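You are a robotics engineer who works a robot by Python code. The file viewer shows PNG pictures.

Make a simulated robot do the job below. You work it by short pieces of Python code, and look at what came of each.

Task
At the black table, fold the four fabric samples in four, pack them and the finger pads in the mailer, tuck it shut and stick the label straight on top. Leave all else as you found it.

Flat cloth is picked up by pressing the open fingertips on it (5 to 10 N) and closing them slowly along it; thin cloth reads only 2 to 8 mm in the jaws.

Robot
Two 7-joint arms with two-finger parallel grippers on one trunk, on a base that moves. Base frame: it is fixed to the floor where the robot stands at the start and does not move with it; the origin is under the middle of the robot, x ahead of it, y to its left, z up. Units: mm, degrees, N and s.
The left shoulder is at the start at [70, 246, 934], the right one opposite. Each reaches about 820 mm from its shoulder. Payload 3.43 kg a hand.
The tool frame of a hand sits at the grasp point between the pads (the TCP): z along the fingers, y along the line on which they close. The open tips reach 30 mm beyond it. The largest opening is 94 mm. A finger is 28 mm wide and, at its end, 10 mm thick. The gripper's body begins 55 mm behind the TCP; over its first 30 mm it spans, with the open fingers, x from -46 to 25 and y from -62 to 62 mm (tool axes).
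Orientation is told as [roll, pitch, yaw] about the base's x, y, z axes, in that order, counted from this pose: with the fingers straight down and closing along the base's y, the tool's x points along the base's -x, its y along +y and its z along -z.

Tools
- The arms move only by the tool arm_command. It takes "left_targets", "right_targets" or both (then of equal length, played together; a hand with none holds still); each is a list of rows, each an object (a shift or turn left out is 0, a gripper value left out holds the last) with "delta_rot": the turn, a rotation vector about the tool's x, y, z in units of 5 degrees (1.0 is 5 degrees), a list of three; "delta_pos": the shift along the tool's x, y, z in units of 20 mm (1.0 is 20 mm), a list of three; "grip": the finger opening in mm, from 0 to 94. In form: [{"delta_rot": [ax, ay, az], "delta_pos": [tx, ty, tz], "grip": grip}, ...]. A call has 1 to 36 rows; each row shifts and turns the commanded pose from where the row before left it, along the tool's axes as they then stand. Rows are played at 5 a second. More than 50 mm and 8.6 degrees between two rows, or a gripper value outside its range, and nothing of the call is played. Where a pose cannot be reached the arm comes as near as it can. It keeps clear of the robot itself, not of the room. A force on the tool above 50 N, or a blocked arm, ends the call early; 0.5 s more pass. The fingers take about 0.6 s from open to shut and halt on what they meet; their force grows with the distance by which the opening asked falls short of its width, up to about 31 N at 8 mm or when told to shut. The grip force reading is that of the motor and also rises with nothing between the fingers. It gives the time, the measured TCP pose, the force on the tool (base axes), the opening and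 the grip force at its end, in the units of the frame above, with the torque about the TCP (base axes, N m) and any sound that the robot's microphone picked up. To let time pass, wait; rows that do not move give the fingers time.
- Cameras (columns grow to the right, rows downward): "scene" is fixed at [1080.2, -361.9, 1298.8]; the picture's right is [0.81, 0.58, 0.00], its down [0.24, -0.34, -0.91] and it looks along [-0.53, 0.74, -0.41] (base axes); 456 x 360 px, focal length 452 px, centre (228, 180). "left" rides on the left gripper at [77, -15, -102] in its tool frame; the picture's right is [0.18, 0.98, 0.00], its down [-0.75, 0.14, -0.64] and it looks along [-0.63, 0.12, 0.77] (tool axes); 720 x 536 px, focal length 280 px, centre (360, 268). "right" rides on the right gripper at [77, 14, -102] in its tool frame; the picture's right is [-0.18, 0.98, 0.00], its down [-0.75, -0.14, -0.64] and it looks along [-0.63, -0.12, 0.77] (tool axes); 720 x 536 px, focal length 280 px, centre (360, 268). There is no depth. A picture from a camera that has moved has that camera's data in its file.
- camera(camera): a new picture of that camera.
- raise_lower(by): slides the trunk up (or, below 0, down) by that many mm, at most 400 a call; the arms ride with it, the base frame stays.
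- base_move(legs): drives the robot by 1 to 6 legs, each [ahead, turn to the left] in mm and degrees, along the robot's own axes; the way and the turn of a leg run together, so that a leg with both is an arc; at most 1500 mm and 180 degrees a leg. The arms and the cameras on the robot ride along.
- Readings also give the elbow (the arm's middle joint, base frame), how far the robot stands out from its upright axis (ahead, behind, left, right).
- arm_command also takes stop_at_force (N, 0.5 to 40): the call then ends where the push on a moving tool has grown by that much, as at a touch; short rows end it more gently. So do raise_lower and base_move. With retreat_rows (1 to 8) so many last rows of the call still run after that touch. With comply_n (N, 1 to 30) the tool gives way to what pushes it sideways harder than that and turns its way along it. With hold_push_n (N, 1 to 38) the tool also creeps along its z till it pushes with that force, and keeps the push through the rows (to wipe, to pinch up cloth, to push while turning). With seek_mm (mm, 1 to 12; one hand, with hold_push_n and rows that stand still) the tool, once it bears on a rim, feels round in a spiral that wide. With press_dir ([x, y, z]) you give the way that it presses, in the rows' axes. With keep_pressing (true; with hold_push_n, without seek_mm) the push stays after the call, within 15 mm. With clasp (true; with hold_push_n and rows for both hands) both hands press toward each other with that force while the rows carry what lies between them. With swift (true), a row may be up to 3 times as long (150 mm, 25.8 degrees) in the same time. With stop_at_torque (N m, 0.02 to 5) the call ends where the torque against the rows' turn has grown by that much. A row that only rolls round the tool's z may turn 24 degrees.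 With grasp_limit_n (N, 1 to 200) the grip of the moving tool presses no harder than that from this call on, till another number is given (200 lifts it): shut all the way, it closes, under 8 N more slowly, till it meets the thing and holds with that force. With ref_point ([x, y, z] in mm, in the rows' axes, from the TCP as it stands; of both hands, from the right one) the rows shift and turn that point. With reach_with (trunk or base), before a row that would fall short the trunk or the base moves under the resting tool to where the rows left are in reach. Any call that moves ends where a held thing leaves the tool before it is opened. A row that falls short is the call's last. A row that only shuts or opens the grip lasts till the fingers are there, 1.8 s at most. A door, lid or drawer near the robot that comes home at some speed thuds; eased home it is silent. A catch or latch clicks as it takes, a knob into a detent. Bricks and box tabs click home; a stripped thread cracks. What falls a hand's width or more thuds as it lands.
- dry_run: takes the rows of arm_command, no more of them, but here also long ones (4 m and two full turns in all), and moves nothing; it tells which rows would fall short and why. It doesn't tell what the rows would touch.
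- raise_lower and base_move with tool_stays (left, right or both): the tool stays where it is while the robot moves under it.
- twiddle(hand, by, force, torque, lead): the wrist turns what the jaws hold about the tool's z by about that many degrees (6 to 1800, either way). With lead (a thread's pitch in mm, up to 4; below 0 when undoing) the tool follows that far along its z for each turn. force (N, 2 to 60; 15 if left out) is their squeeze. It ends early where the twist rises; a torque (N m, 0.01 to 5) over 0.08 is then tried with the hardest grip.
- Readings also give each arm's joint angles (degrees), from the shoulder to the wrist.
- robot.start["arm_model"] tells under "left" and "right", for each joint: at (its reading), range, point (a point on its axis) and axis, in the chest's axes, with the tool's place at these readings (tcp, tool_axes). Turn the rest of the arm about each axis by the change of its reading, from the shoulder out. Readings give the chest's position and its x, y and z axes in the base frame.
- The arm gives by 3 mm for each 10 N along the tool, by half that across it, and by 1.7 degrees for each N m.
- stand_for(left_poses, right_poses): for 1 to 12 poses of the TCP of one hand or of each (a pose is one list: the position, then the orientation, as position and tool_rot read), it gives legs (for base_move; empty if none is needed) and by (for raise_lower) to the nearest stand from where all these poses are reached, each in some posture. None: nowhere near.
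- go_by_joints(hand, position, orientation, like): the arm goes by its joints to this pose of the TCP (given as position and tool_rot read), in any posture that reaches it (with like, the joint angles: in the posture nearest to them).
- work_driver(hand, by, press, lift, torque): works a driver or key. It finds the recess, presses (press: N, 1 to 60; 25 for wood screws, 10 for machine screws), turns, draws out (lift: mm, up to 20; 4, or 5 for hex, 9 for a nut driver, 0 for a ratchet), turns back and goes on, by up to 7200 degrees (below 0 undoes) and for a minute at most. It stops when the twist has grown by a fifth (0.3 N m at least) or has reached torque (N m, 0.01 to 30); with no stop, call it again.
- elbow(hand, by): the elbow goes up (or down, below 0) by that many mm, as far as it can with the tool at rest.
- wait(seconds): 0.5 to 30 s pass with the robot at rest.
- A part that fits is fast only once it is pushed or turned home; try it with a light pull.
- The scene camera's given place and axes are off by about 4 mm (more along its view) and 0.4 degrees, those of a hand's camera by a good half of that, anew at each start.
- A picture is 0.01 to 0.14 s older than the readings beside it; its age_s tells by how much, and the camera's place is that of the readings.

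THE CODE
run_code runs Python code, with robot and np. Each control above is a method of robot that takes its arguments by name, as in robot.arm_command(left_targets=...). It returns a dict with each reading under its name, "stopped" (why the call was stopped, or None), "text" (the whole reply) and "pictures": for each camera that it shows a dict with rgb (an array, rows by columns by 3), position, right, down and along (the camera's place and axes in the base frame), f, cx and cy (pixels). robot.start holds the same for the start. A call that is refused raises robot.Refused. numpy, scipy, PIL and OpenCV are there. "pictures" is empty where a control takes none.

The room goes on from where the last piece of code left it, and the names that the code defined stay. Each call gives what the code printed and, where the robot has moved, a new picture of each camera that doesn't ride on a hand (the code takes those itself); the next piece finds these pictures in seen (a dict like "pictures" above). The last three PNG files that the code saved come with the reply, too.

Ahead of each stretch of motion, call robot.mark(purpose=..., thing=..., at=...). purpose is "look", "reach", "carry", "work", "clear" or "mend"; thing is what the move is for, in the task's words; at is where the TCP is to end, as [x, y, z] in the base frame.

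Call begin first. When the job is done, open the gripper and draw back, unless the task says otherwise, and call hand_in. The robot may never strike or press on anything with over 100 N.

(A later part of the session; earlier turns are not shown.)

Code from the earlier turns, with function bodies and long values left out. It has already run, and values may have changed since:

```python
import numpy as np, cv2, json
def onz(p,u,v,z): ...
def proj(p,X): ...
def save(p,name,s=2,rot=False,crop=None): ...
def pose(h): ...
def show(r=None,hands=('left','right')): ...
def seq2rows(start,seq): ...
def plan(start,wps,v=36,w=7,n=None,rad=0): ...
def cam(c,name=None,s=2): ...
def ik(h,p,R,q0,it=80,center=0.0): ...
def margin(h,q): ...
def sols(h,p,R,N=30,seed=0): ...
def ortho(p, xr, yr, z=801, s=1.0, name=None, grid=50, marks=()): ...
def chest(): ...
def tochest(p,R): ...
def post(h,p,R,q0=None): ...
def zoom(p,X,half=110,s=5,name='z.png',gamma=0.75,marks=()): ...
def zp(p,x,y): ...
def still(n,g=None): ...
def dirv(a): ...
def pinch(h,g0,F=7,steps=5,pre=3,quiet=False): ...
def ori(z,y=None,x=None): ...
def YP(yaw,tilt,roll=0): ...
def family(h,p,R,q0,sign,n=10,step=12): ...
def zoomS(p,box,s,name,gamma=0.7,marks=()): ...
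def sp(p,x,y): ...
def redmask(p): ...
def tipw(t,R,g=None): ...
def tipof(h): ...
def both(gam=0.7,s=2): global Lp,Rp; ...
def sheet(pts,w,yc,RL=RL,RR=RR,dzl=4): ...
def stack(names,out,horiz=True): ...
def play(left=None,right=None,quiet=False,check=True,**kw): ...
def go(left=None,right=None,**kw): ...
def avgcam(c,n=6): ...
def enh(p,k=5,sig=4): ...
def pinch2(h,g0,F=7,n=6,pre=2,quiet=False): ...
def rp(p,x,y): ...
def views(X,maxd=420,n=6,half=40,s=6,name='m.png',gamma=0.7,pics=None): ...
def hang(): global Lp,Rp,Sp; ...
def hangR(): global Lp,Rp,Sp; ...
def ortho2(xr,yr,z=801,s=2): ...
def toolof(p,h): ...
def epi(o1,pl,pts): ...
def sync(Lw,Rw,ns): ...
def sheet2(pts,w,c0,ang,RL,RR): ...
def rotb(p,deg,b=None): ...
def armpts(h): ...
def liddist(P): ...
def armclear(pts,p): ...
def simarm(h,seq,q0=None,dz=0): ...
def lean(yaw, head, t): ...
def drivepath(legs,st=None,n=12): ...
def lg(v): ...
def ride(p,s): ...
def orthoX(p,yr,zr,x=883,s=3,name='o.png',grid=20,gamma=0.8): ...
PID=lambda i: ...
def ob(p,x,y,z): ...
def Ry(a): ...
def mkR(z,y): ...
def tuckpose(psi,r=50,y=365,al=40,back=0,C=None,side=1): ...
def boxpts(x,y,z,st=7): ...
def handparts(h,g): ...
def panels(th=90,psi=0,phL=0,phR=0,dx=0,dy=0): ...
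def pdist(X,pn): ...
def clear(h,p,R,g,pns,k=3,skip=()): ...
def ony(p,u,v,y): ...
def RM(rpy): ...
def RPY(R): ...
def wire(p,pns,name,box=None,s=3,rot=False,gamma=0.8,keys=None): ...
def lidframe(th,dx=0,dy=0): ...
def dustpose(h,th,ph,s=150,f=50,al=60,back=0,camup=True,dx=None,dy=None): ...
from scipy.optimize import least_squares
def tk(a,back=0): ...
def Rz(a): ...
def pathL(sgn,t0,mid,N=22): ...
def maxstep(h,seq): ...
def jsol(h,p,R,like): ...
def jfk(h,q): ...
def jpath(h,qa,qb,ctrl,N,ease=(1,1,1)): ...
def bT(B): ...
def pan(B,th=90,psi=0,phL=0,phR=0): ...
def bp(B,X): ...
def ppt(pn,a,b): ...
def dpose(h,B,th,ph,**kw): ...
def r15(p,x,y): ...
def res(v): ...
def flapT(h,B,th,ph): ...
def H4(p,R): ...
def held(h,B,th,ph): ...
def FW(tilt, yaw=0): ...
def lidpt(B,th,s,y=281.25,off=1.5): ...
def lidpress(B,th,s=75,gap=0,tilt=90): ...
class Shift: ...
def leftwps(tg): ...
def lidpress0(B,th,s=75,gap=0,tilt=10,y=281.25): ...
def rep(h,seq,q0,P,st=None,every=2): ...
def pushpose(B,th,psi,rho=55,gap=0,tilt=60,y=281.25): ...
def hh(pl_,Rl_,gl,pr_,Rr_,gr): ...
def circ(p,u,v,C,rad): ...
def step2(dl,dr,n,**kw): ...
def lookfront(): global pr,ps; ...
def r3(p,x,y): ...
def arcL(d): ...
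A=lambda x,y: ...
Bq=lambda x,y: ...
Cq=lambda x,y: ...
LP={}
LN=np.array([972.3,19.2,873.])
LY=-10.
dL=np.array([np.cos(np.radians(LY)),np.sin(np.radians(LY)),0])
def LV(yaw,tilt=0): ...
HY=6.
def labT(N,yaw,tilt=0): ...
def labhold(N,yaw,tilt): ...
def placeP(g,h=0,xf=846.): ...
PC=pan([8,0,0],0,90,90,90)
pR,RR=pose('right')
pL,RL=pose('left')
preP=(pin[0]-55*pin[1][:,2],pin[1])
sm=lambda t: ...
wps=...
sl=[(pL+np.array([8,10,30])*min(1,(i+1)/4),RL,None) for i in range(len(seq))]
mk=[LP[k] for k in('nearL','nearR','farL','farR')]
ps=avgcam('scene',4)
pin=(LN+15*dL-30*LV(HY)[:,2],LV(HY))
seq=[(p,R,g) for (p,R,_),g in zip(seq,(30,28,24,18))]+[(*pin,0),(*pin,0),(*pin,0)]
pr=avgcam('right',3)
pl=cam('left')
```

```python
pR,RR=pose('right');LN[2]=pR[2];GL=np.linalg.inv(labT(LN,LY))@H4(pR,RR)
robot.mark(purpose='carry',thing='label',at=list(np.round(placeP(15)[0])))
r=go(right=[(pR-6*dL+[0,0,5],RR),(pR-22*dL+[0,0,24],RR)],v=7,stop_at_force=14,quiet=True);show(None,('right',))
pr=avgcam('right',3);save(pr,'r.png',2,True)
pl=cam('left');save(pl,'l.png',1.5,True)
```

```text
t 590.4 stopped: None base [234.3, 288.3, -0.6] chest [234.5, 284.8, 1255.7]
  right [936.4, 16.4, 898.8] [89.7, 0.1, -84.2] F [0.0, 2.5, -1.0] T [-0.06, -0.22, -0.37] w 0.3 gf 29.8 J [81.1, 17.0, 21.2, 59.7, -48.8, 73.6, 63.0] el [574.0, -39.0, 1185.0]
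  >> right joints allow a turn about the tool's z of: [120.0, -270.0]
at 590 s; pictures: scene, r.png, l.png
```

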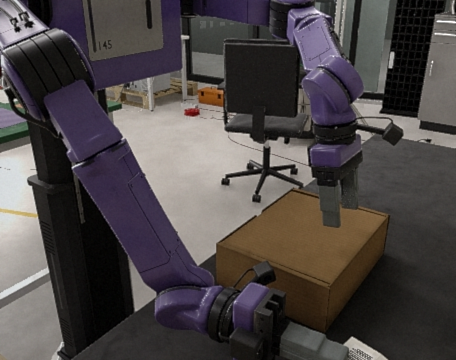

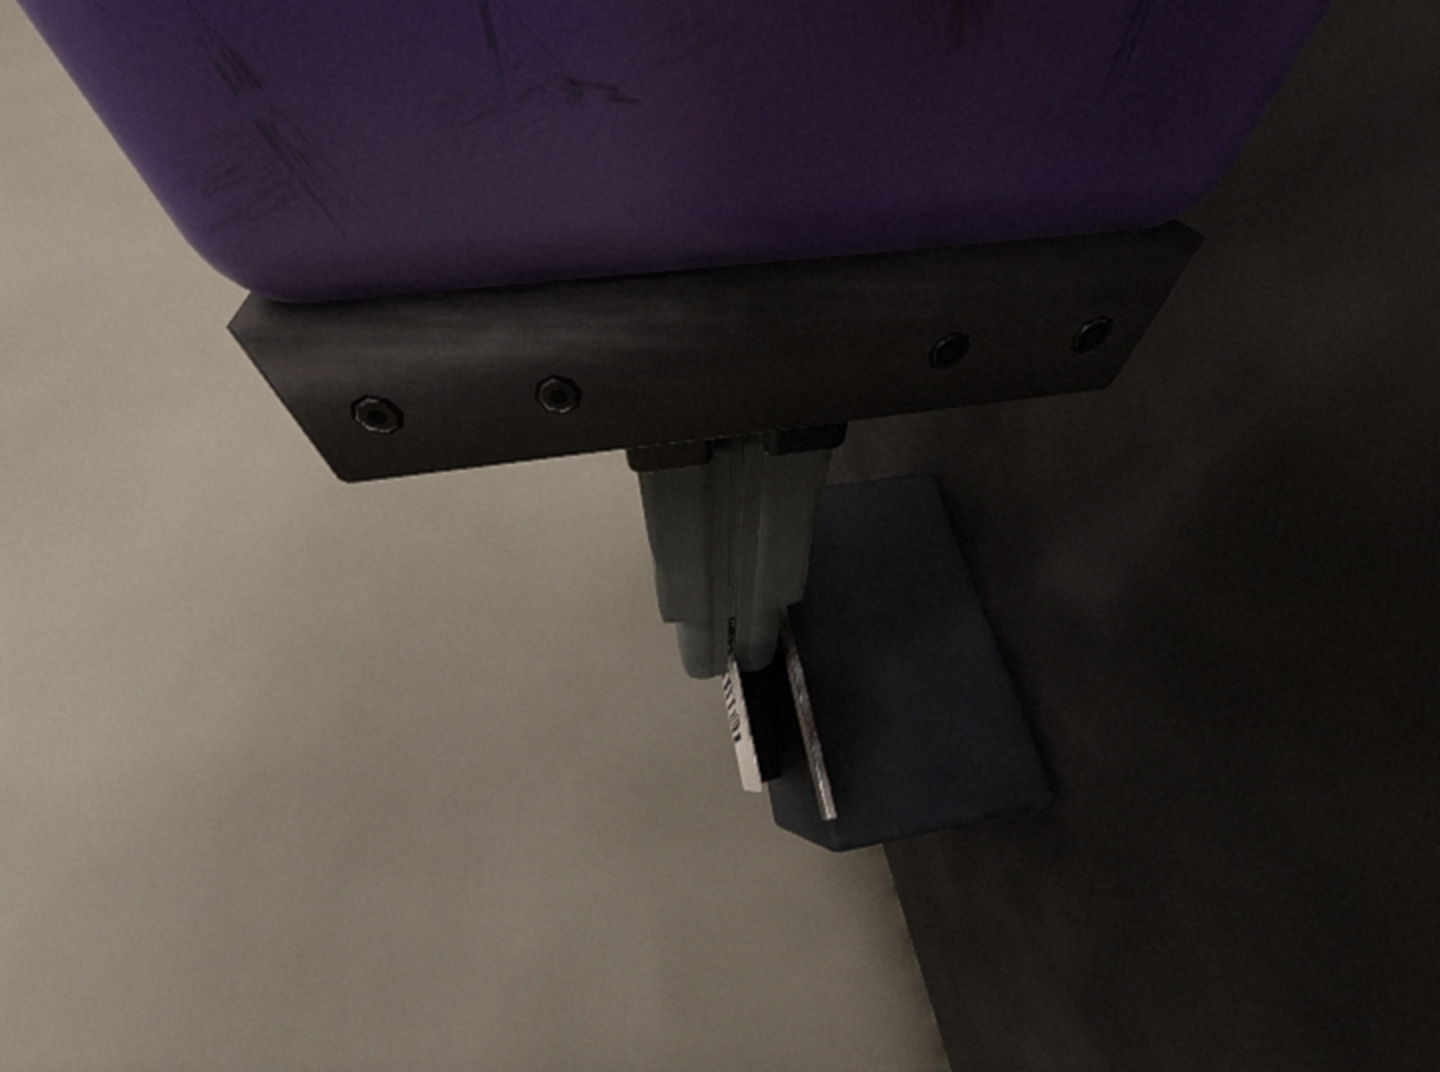

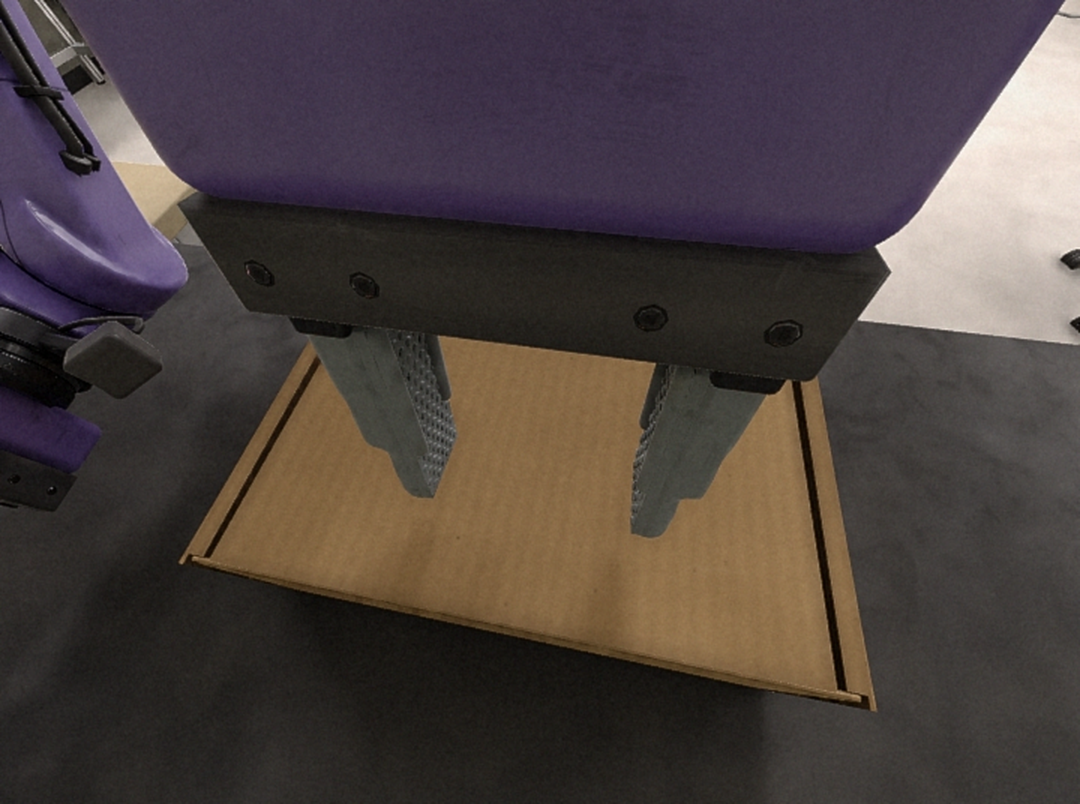

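```python
pr=avgcam('right',8)
pR,RR=pose('right');M=H4(pR,RR)@np.linalg.inv(GL)
mk=[(M@[a,b,0,1])[:3] for a in(0,39,78,116) for b in(39,-39)]
zoom(pr,(M@[30,20,0,1])[:3],70,10,'r.png',0.45,marks=mk)
ps=avgcam('scene',4);zoomS(ps,(300,300,456,360),8,'s.png',marks=mk)
```

```text
at 590 s; pictures: r.png, s.png
```

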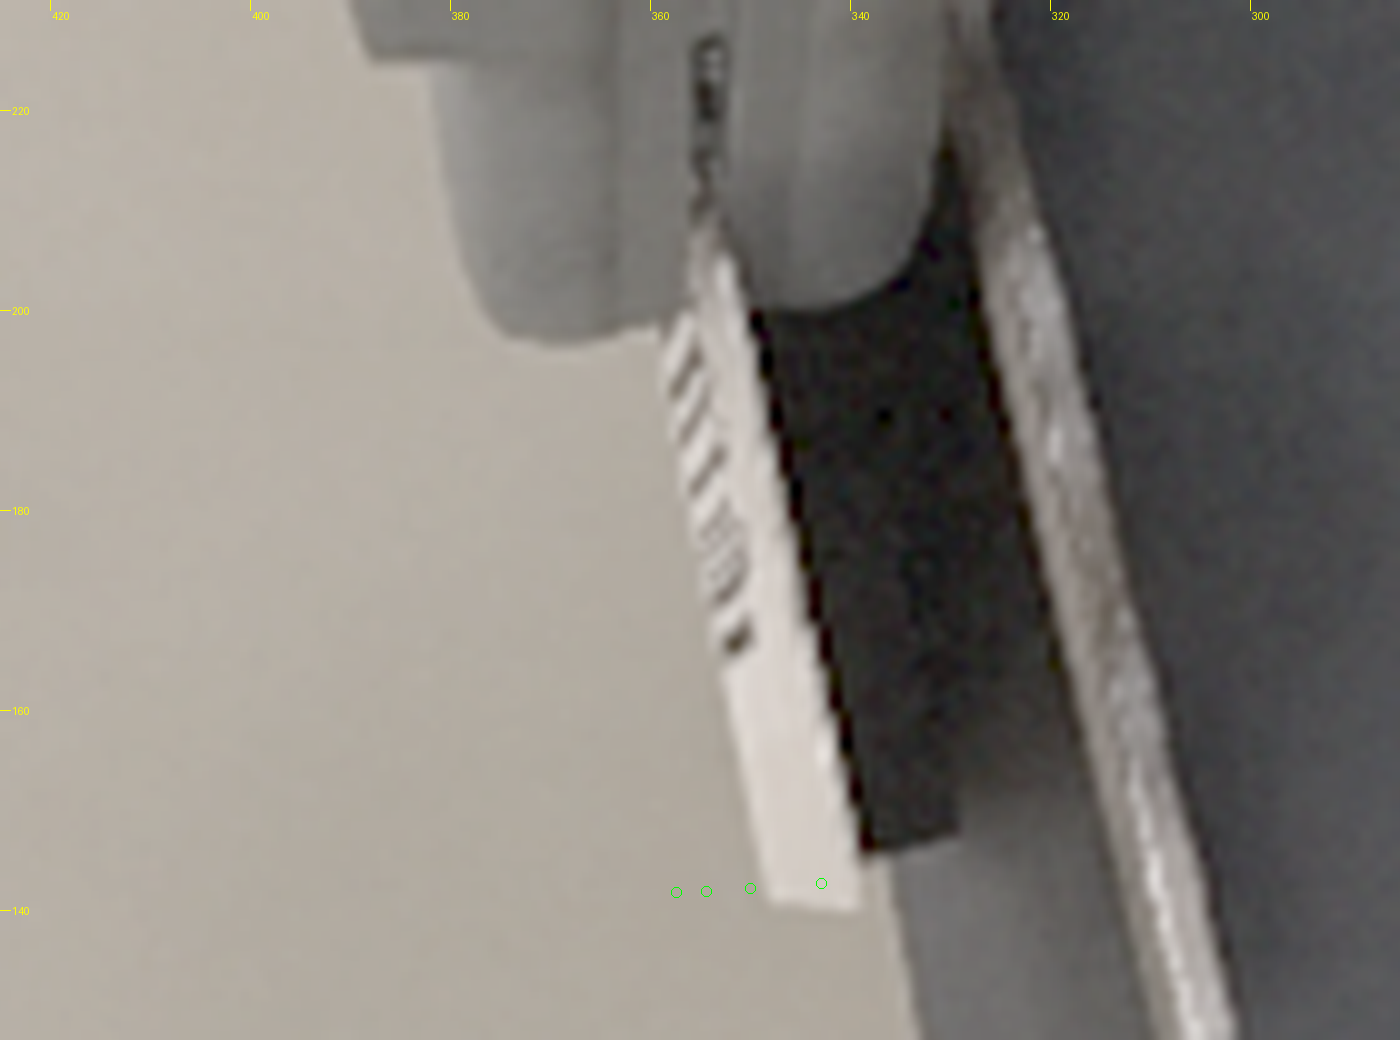

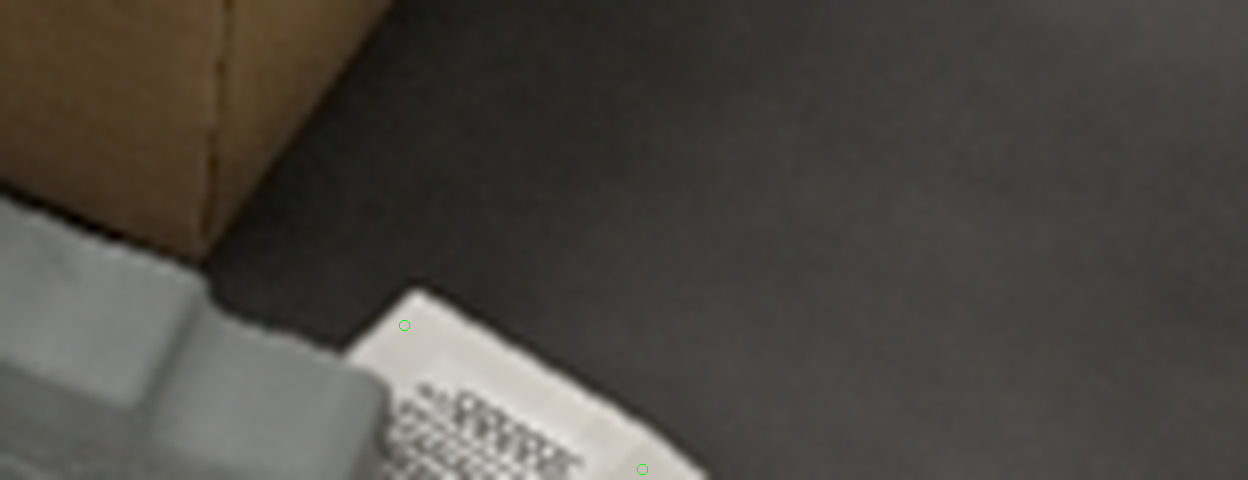

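```python
r=go(right=[(pR-14*dL+[0,0,30],RR),(pR+[-60,22,95],RR)],v=22,rad=10,quiet=True);show(None,('right',))
pr=avgcam('right',4)
pR,RR=pose('right');M=H4(pR,RR)@np.linalg.inv(GL)
mk=[(M@[a,b,0,1])[:3] for a in(0,39,78,116) for b in(39,-39)]
zoom(pr,(M@[30,20,-20,1])[:3],130,5,'r.png',0.55,marks=mk)
ps=avgcam('scene',4);zoomS(ps,(260,200,456,360),6,'s.png',marks=mk)
pl=cam('left');save(pl,'l.png',1.5,True)
```

```text
t 592.1 stopped: None base [234.3, 288.3, -0.6] chest [234.1, 285.0, 1255.2]
  right [875.1, 38.9, 993.9] [89.6, 0.0, -84.2] F [-0.1, 2.3, -1.1] T [-0.05, -0.25, -0.34] w 0.3 gf 29.7 J [104.0, 25.6, 19.2, 95.6, -49.8, 84.7, 46.7] el [565.0, -80.0, 1292.0]
  >> right joints allow a turn about the tool's z of: [140.0, -180.0]
at 592 s; pictures: scene, r.png, s.png, l.png
```

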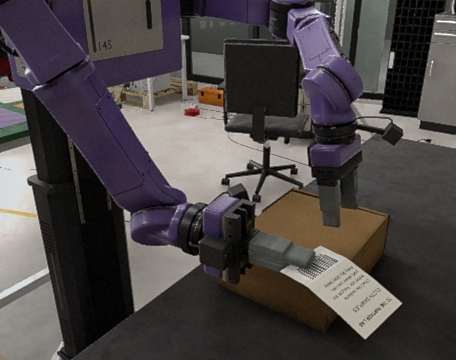

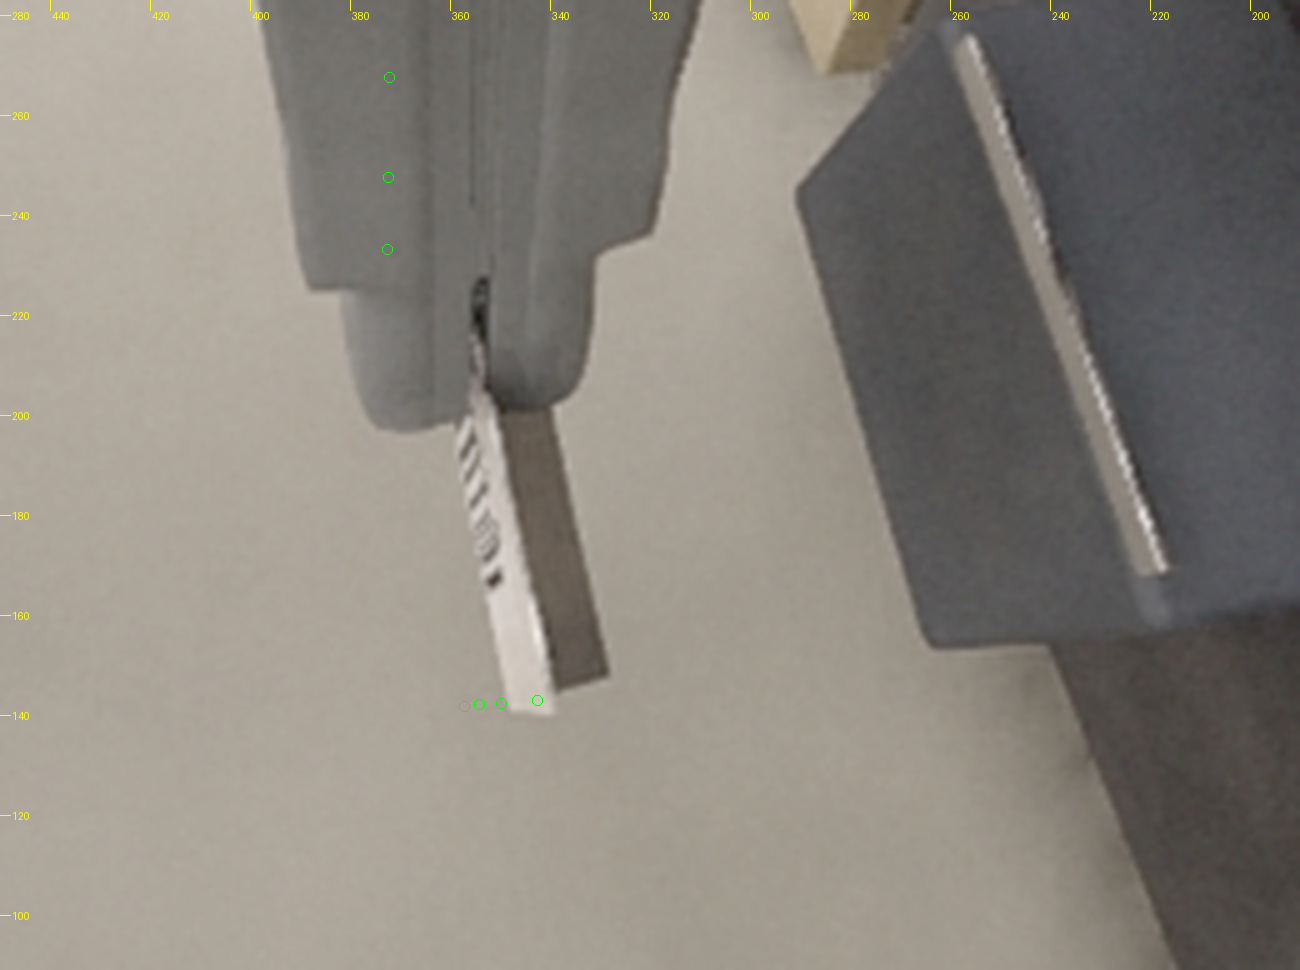

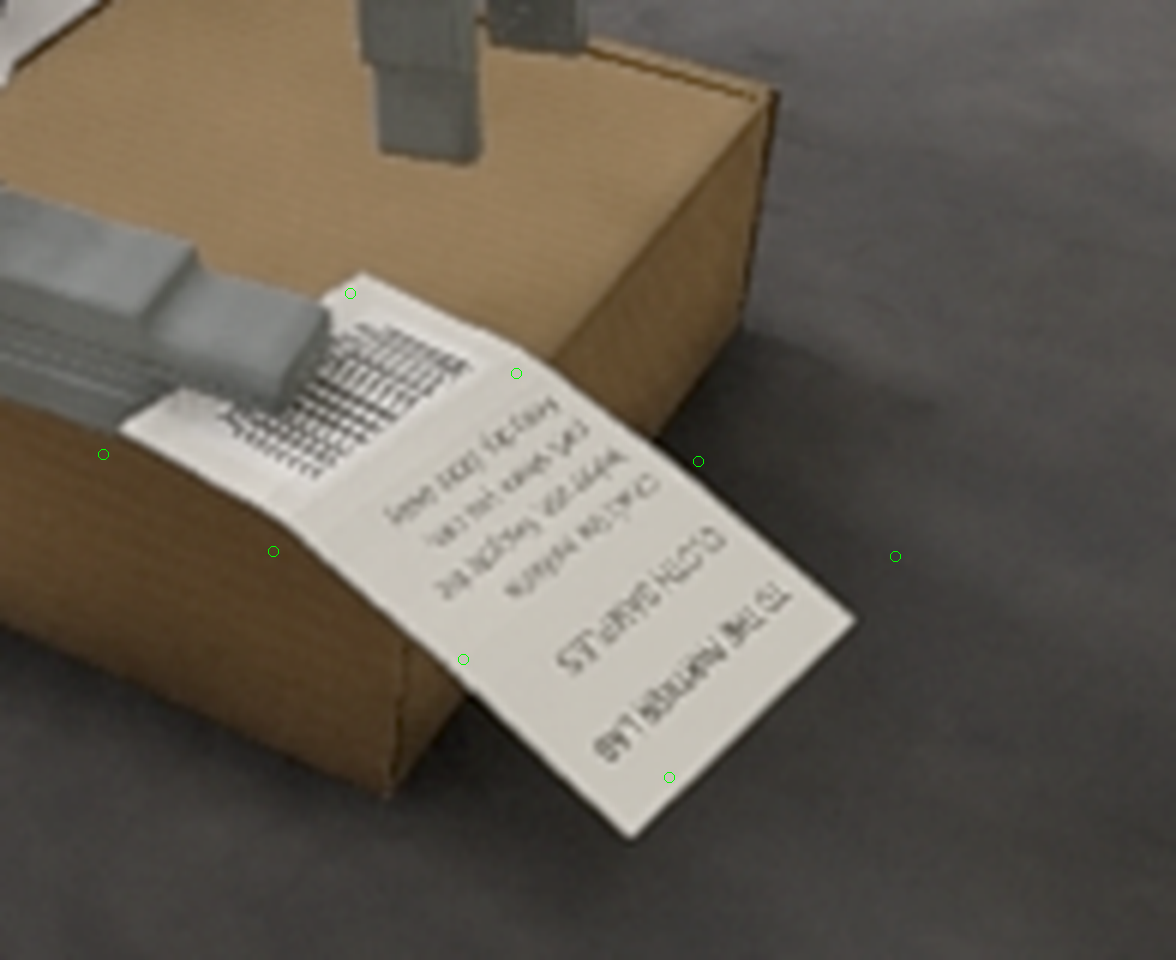

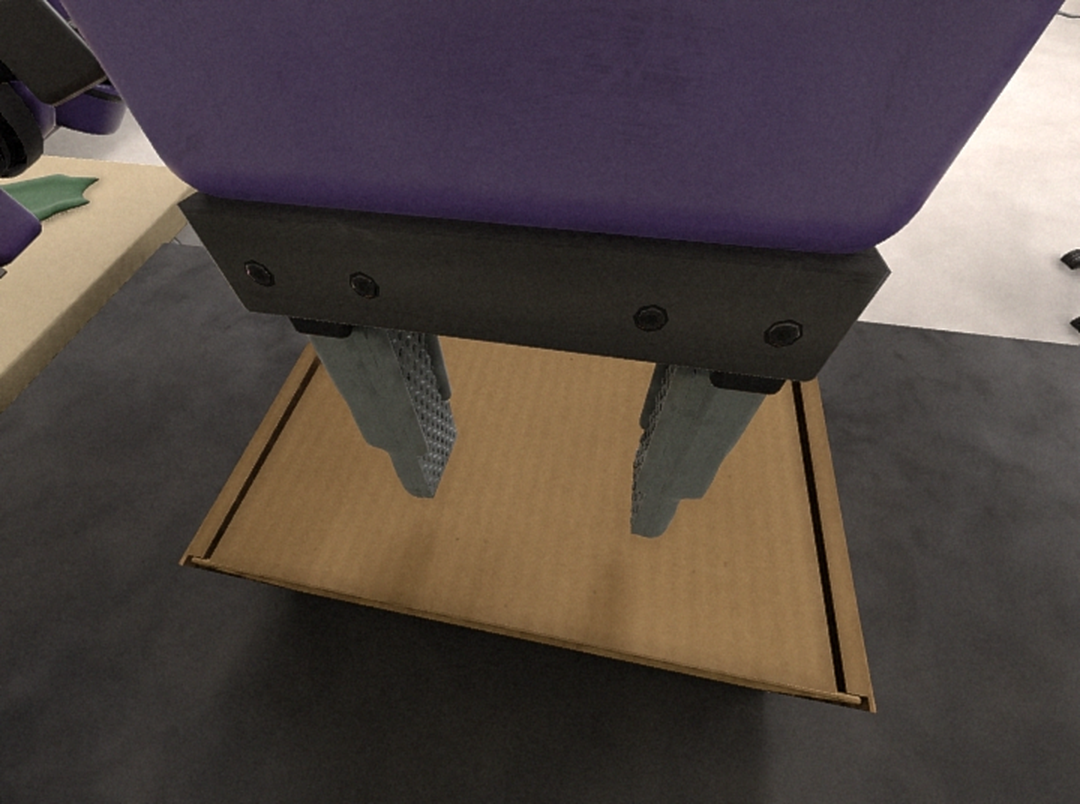

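```python
def labpts(v,M):
    x0,y0,z0,yaw,a0,a1,a2=v[:7];P=[np.zeros(2)]
    for a in(a0,a0+a1,a0+a1+a2): P.append(P[-1]+116/3*np.array([np.cos(np.radians(a)),-np.sin(np.radians(a))]))
    T_=M@H4(np.array([x0,y0,z0]),Rz(yaw))
    return {(i,s):(T_@[P[i][0],39*s,P[i][1],1])[:3] for i in range(4) for s in(1,-1)}
so={(0,1):(362,272),(0,-1):(120,432),(3,1):(857,620),(3,-1):(631,838)}
ro={(0,1):(555,715),(3,1):(610,678)}
def res(v):
    P=labpts(v,M);o=[]
    for k,xy in so.items(): o+=list((proj(ps,P[k])+v[7:9]-np.array(sp(ps,*xy)[1:]))*1.2)
    for k,xy in ro.items(): o+=list((proj(pr,P[k])-np.array(zp(pr,*xy)[1:]))*0.7)
    return np.array(o+[v[0]*.3,v[1]*.3,v[2]*.3,v[4]*.3,(v[6]-v[5]/4)*.3])
s=least_squares(res,[0,0,0,0,0,15,4,2,-3]);print(np.round(s.x,1),np.round(s.fun,1));vL=s.x
P_=labpts(vL,M);print({k:np.round(x,1) for k,x in P_.items()})
# lid from the left camera
for xy in((180,564),(876,712),(207,556),(843,692),(316,360),(796,384)): print(np.round(onz(*r15(pl,*xy),888),1))
ortho(pl,(680,910),(130,440),887,3,'o.png',20);
```

```text
[-3.4  1.3 -1.  -0.3 -3.6 19.4  5.2  3.8 -3. ] [ 0.2 -0.3 -0.9 -0.5  0.5  0.1  0.1  0.6 -0.   0.2  0.1 -0.5 -1.   0.4 -0.3 -1.1  0.1]
{(0, 1): array([893.5,  85.4, 992.7]), (0, -1): array([879.6,   8.7, 992.9]), (1, 1): array([931.5,  78.6, 994.9]), (1, -1): array([917.6,   1.8, 995. ]), (2, 1): array([968.,  72., 984.]), (2, -1): array([954.1,  -4.8, 984.2]), (3, 1): array([1003.4,   65.5,  969.8]), (3, -1): array([989.5, -11.2, 970. ])}
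[895.  149.3 888. ]
[895.8 414.  888. ]
[890.2 158.7 888. ]
[892.  404.3 888. ]
[789.6 159.5 888. ]
[765.5 403.3 888. ]
at 592 s; pictures: o.png
```

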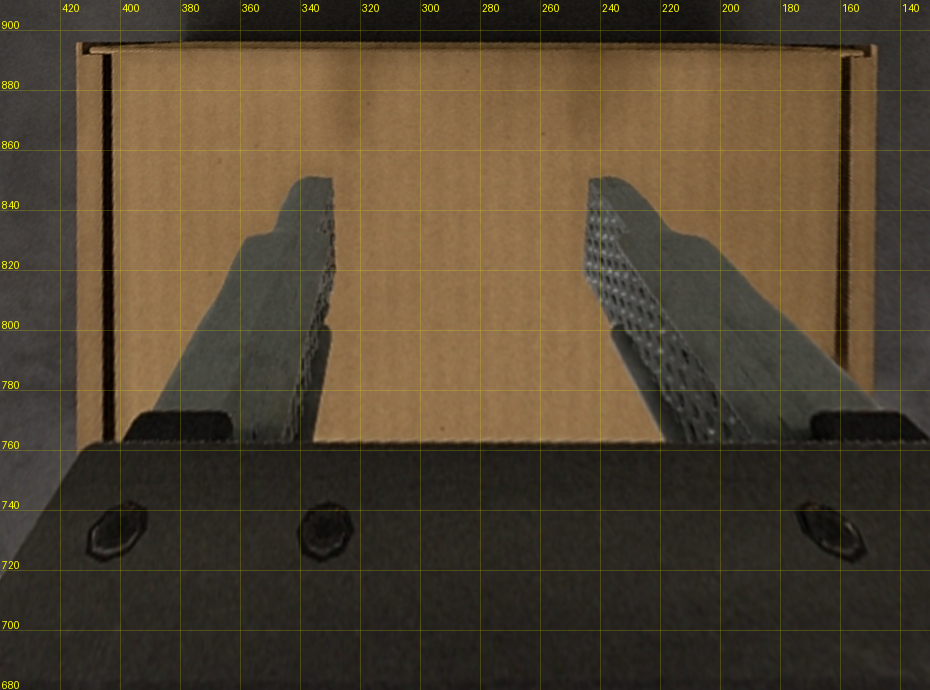

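```python
GL2=np.linalg.inv(M@H4(np.array([-2.5,1.,-0.5]),Rz(-0.3)))@H4(pR,RR)
def lab(x,z,g,y=282.,yaw=-0.1): Mm=labT([x,y,z],yaw,g)@GL2;return Mm[:3,3],Mm[:3,:3]
PC=pan([8,0,0],0,90,90,90)
for a in((740,945,6),(740,926,6),(736,919,11),(734,914,15)): print(a,np.round(lab(*a)[0]),clear('right',*lab(*a),1,PC,2),clear('right',*lab(*a),12,PC,1))
hovR=lab(740,945,6)
wps=[((790,110,1000),lab(740,945,2,yaw=-5)[1]),((730,230,985),lab(740,945,5,yaw=-1)[1]),hovR]
seq=plan(pose('right'),[(*w,None) for w in wps],v=30,w=6,rad=30)
rep('right',seq,None,PC,None,2)
hovL=(np.array([828,282,1000.]),FW(88))
sl=plan(pose('left'),[(hovL[0]+[8,15,0],hovL[1],36),(*hovL,36)],n=len(seq))
print([hh(a[0],a[1],66,b[0],b[1],1) for a,b in zip(sl,seq)])
print(robot.dry_run(right_targets=seq2rows(pose('right'),seq),left_targets=seq2rows(pose('left'),sl))['text'])
for (p,R,_),(a,b,_) in zip(seq,sl):
    Mm=H4(p,R)@np.linalg.inv(GL2);print(np.round((Mm@[110,39,-30,1])[:3]),np.round(a+30*b[:,2]),end=' | ')
```

```text
(740, 945, 6) [729. 272. 947.] [(2.2, 'body', 'front'), (5.3, 'body', 'lid')] [(2.2, 'body', 'front')]
(740, 926, 6) [729. 272. 928.] [(-0.9, 'body', 'front'), (3.1, 'body', 'tuck')] [(-0.9, 'body', 'front')]
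(736, 919, 11) [726. 272. 922.] [(6.1, 'body', 'front'), (9.8, 'body', 'lid')] [(6.1, 'body', 'front')]
(734, 914, 15) [724. 272. 917.] [(7.9, 'f-', 'lid'), (9.4, 'body', 'front')] [(2.6, 'f-', 'lid')]
steps 28 1.3 11
min (2.2, 'body', 'front') maxerr 0.0
   [854.  57. 995.] [ 1.   0.1 -0. ] [105.  25.  19. 101. -51.  88.  44.] 0.0 [ 565.  -79. 1298.] (89.2, 'body', 'wR')
   [812.  92. 998.] [ 1.   0.2 -0. ] [107.  24.  19. 110. -53.  95.  38.] 0.0 [ 566.  -73. 1306.] (67.5, 'body', 'wR')
   [778. 134. 997.] [ 1.   0.2 -0. ] [106.  21.  22. 115. -53. 101.  32.] 0.0 [ 573.  -56. 1304.] (51.3, 'body', 'dR')
   [754. 183. 991.] [ 1.   0.2 -0.1] [103.  16.  27. 116. -51. 106.  26.] 0.0 [ 583.  -29. 1293.] (44.8, 'body', 'dR')
   [733. 230. 979.] [ 1.   0.3 -0.1] [ 99.  10.  31. 115. -49. 109.  22.] 0.0 [ 590.    1. 1276.] (33.7, 'body', 'front')
   [729. 272. 947.] [ 1.   0.3 -0.1] [ 92.   4.  34. 107. -47. 108.  21.] 0.0 [ 593.   33. 1241.] (2.2, 'body', 'front')
[87, 83, 89, 99, 83, 65, 55, 57, 56, 54, 57]
every row is in reach
[980.  86. 963.] [842. 292. 928.] | [958. 107. 964.] [841. 293. 934.] | [936. 127. 964.] [841. 293. 940.] | [917. 150. 964.] [840. 294. 946.] | [901. 174. 961.] [839. 295. 952.] | [887. 200. 957.] [839. 296. 957.] | [874. 226. 952.] [838. 296. 963.] | [861. 252. 948.] [837. 297. 969.] | [852. 277. 939.] [835. 293. 970.] | [847. 300. 923.] [832. 287. 970.] | [846. 321. 904.] [829. 282. 970.] |
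at 592 s; pictures: scene
```

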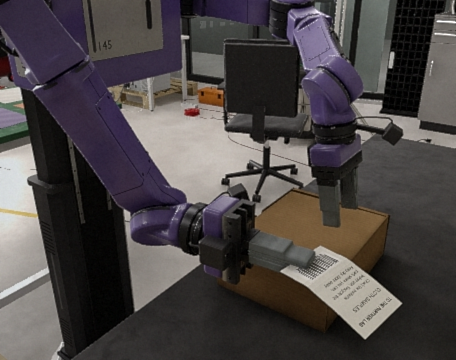

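```python
hovR=lab(738,953,12)
wps=[((780,110,998),lab(740,945,3,yaw=-5)[1]),((722,225,985),lab(740,945,9,yaw=-1)[1]),hovR]
seq=plan(pose('right'),[(*w,None) for w in wps],v=30,w=6,rad=30)
hovL=(np.array([824,282,1015.]),FW(88))
pL,RL=pose('left')
sl=plan(pose('left'),[(np.array([832,290,1030.]),FW(84),36)],n=4);sl+=plan(sl[-1][:2],[(np.array([826,284,1030.]),FW(88),36),(*hovL,36)],n=len(seq)-4)
print(min(clear('right',p,R,1,PC,1)[0] for p,R,g in seq),min(hh(a[0],a[1],66,b[0],b[1],1) for a,b in zip(sl,seq)))
for (p,R,_),(a,b,_) in list(zip(seq,sl))[3:]:
    Mm=H4(p,R)@np.linalg.inv(GL2);print(np.round((Mm@[39,39,0,1])[:3]),np.round((Mm@[110,39,-25,1])[:3]),np.round(a+30*b[:,2]))
play(left=sl,right=seq,quiet=True);show()
pl=avgcam('left',3);pr=avgcam('right',3);ps=avgcam('scene',4)
ortho(pl,(680,910),(130,440),887,3,'o.png',20);save(pr,'r.png',1.5,True);zoomS(ps,(190,130,400,340),5,'s.png')
```

```text
(18.3, 'body', 'front') 55
[842. 150. 994.] [912. 144. 966.] [ 835.  290. 1000.]
[825. 173. 992.] [894. 167. 962.] [ 833.  289. 1000.]
[811. 197. 988.] [880. 193. 957.] [ 831.  287. 1000.]
[798. 223. 984.] [866. 220. 952.] [ 829.  286. 1000.]
[785. 248. 980.] [852. 246. 946.] [ 827.  284. 1000.]
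[776. 273. 973.] [843. 272. 937.] [826. 283. 995.]
[774. 297. 961.] [839. 297. 923.] [826. 283. 990.]
[776. 321. 945.] [840. 321. 906.] [825. 282. 985.]
t 594.9 stopped: None base [234.3, 288.3, -0.6] chest [234.4, 285.0, 1255.2]
  left [824.2, 282.2, 1015.1] [0.1, 2.1, 179.8] F [-0.3, -0.1, 0.4] T [0.02, -0.05, 0.02] w 35.7 gf 0.1 J [90.5, 6.5, 79.7, 60.1, 64.9, 96.0, 24.7] el [597.0, 532.0, 1253.0]
  right [728.1, 272.5, 954.1] [78.9, 3.2, -74.5] F [-0.3, 2.3, -1.3] T [-0.06, -0.26, -0.32] w 0.3 gf 29.6 J [95.3, 6.1, 35.9, 110.7, -39.6, 101.2, 23.2] el [593.0, 22.0, 1258.0]
  >> left joints allow a turn about the tool's z of: [200.0, -190.0]
  >> right joints allow a turn about the tool's z of: [230.0, -90.0]
at 595 s; pictures: scene, o.png, r.png, s.png
```

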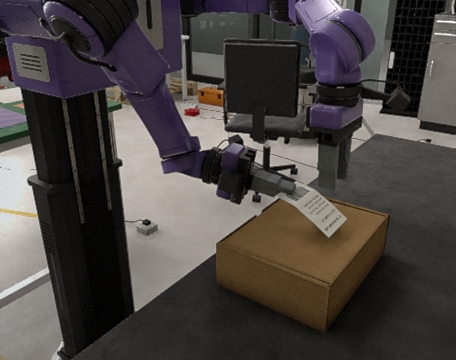

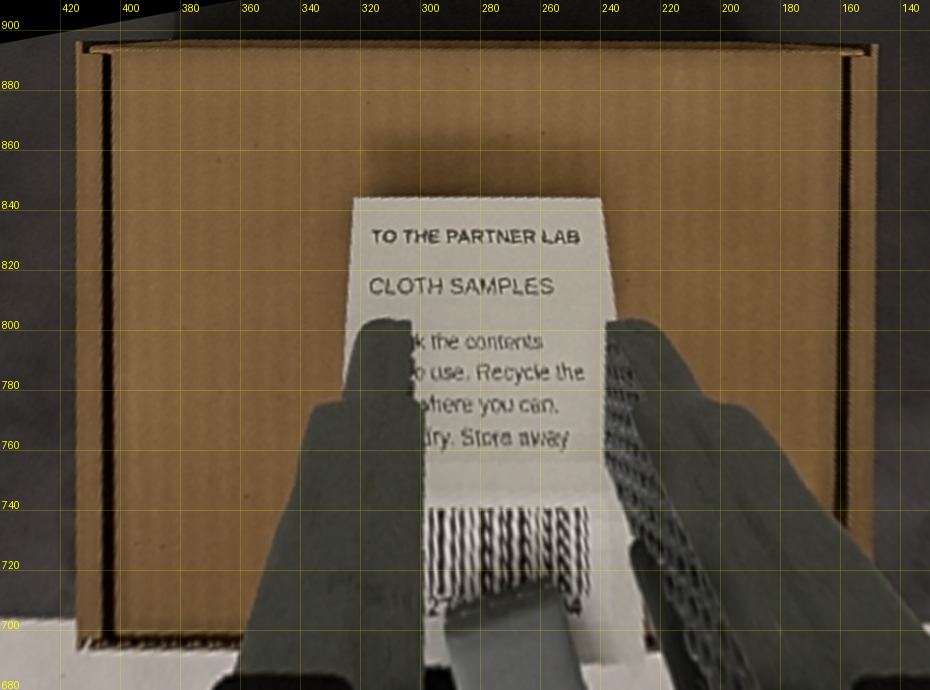

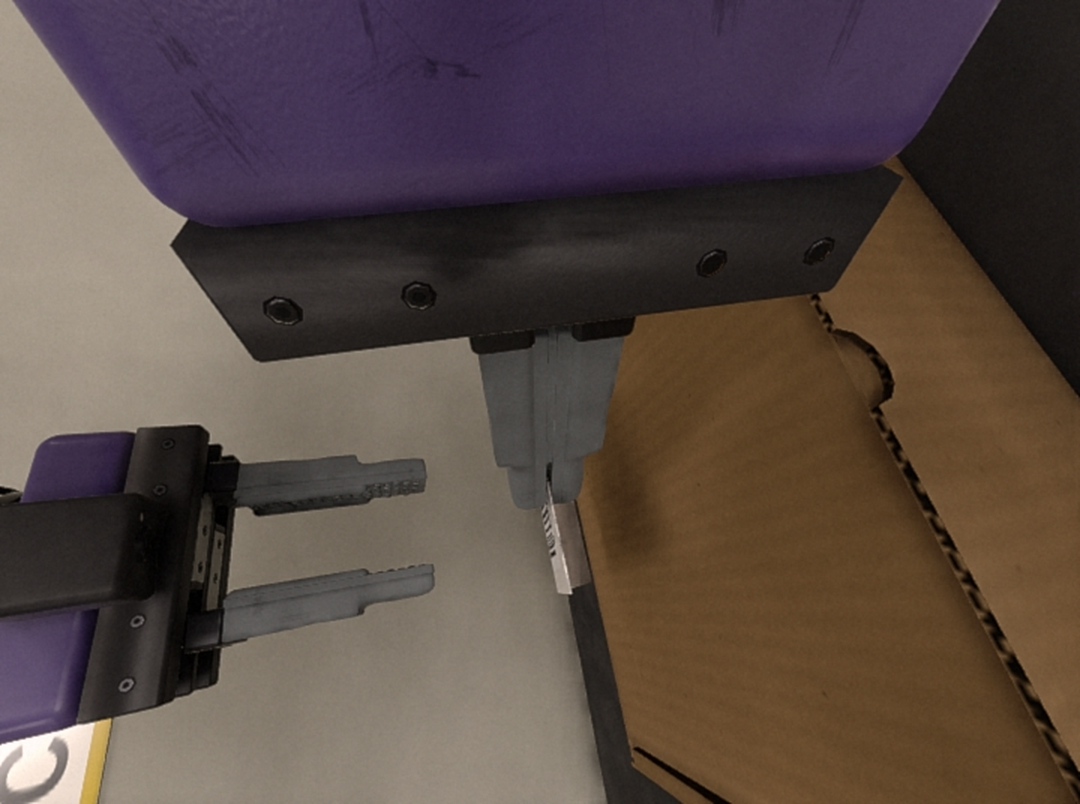

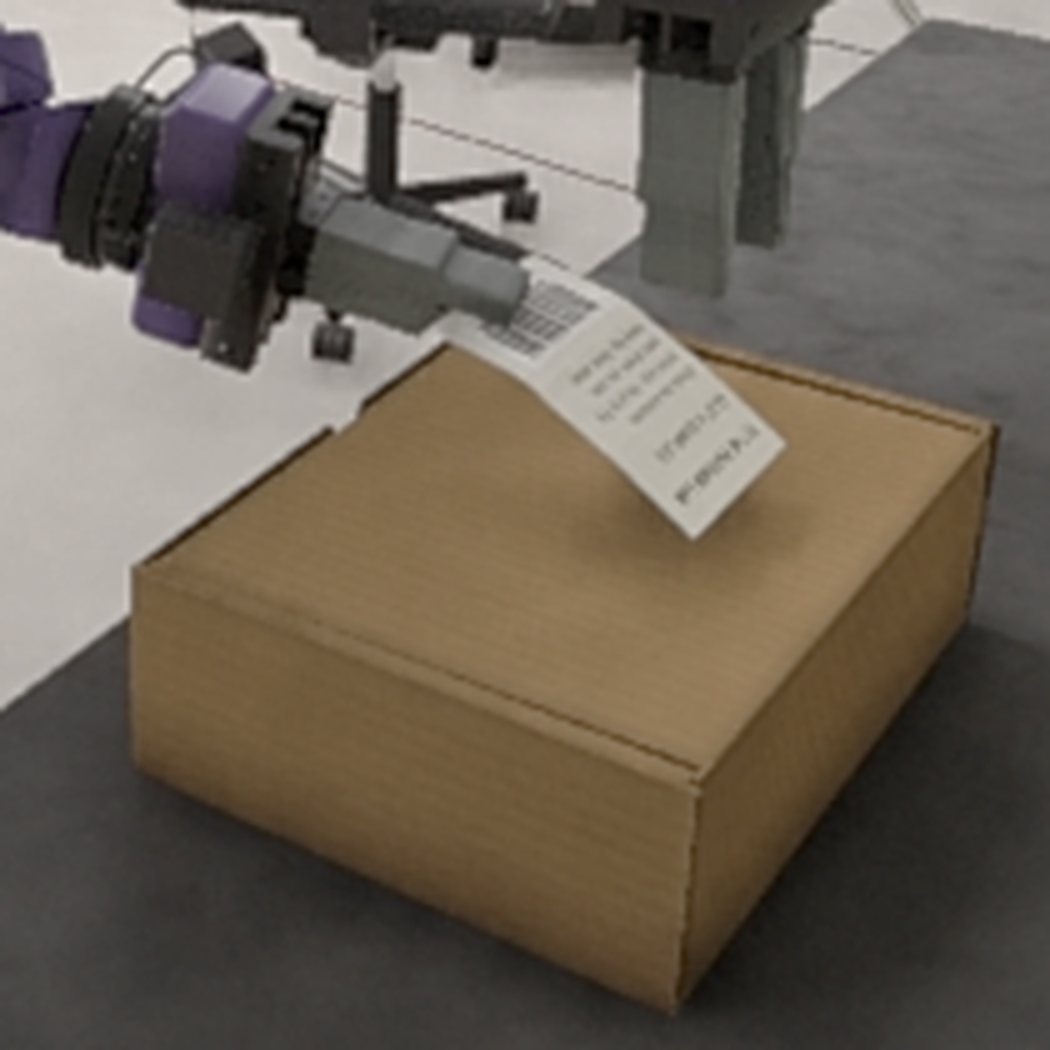

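```python
robot.mark(purpose='work',thing='label',at=list(np.round(lab(732,915,15)[0])))
sr=[(*lab(*a),None) for a in((738,947,12),(738,941,12),(736.5,935,12.5),(735,929,13),(733.5,923,14),(732.5,918,14.5),(732,915,15))]
pL,RL=pose('left');tl=np.array([825,282,932.])
sl=[(pL+(tl-pL)*t,FW(89),None) for t in(0.12,0.26,0.42,0.58,0.74,0.89,1)]
print([clear('right',p,R,1,PC,1)[0] for p,R,_ in sr[-2:]],hh(*sl[-1][:2],36,*sr[-1][:2],1))
play(left=sl,right=sr,quiet=True);show()
pl=avgcam('left',2);pr=avgcam('right',3);ps=avgcam('scene',4)
ortho(pl,(680,910),(130,440),887,3,'o.png',20);save(pr,'r.png',3,True,(180,60,540,330));zoomS(ps,(220,150,380,290),7,'s.png')
```

```text
[(11.9, 'body', 'front'), (8.9, 'f-', 'lid')] 55
t 597.0 stopped: None base [234.3, 288.3, -0.6] chest [234.4, 285.0, 1255.2]
  left [824.6, 282.1, 931.7] [-0.2, 0.7, -179.8] F [-0.2, 0.2, 0.7] T [-0.02, -0.05, 0.02] w 35.7 gf 0.0 J [81.7, 2.4, 78.0, 51.5, 64.2, 89.1, 24.5] el [593.0, 511.0, 1207.0]
  right [722.5, 272.2, 918.8] [75.6, 4.0, -74.7] F [-0.3, 2.3, -1.2] T [-0.09, -0.25, -0.31] w 0.3 gf 30.0 J [90.9, 5.4, 35.1, 107.1, -38.7, 98.3, 25.5] el [592.0, 25.0, 1235.0]
  >> left joints allow a turn about the tool's z of: [190.0, -150.0]
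  >> right joints allow a turn about the tool's z of: [220.0, -90.0]
at 597 s; pictures: scene, o.png, r.png, s.png
```

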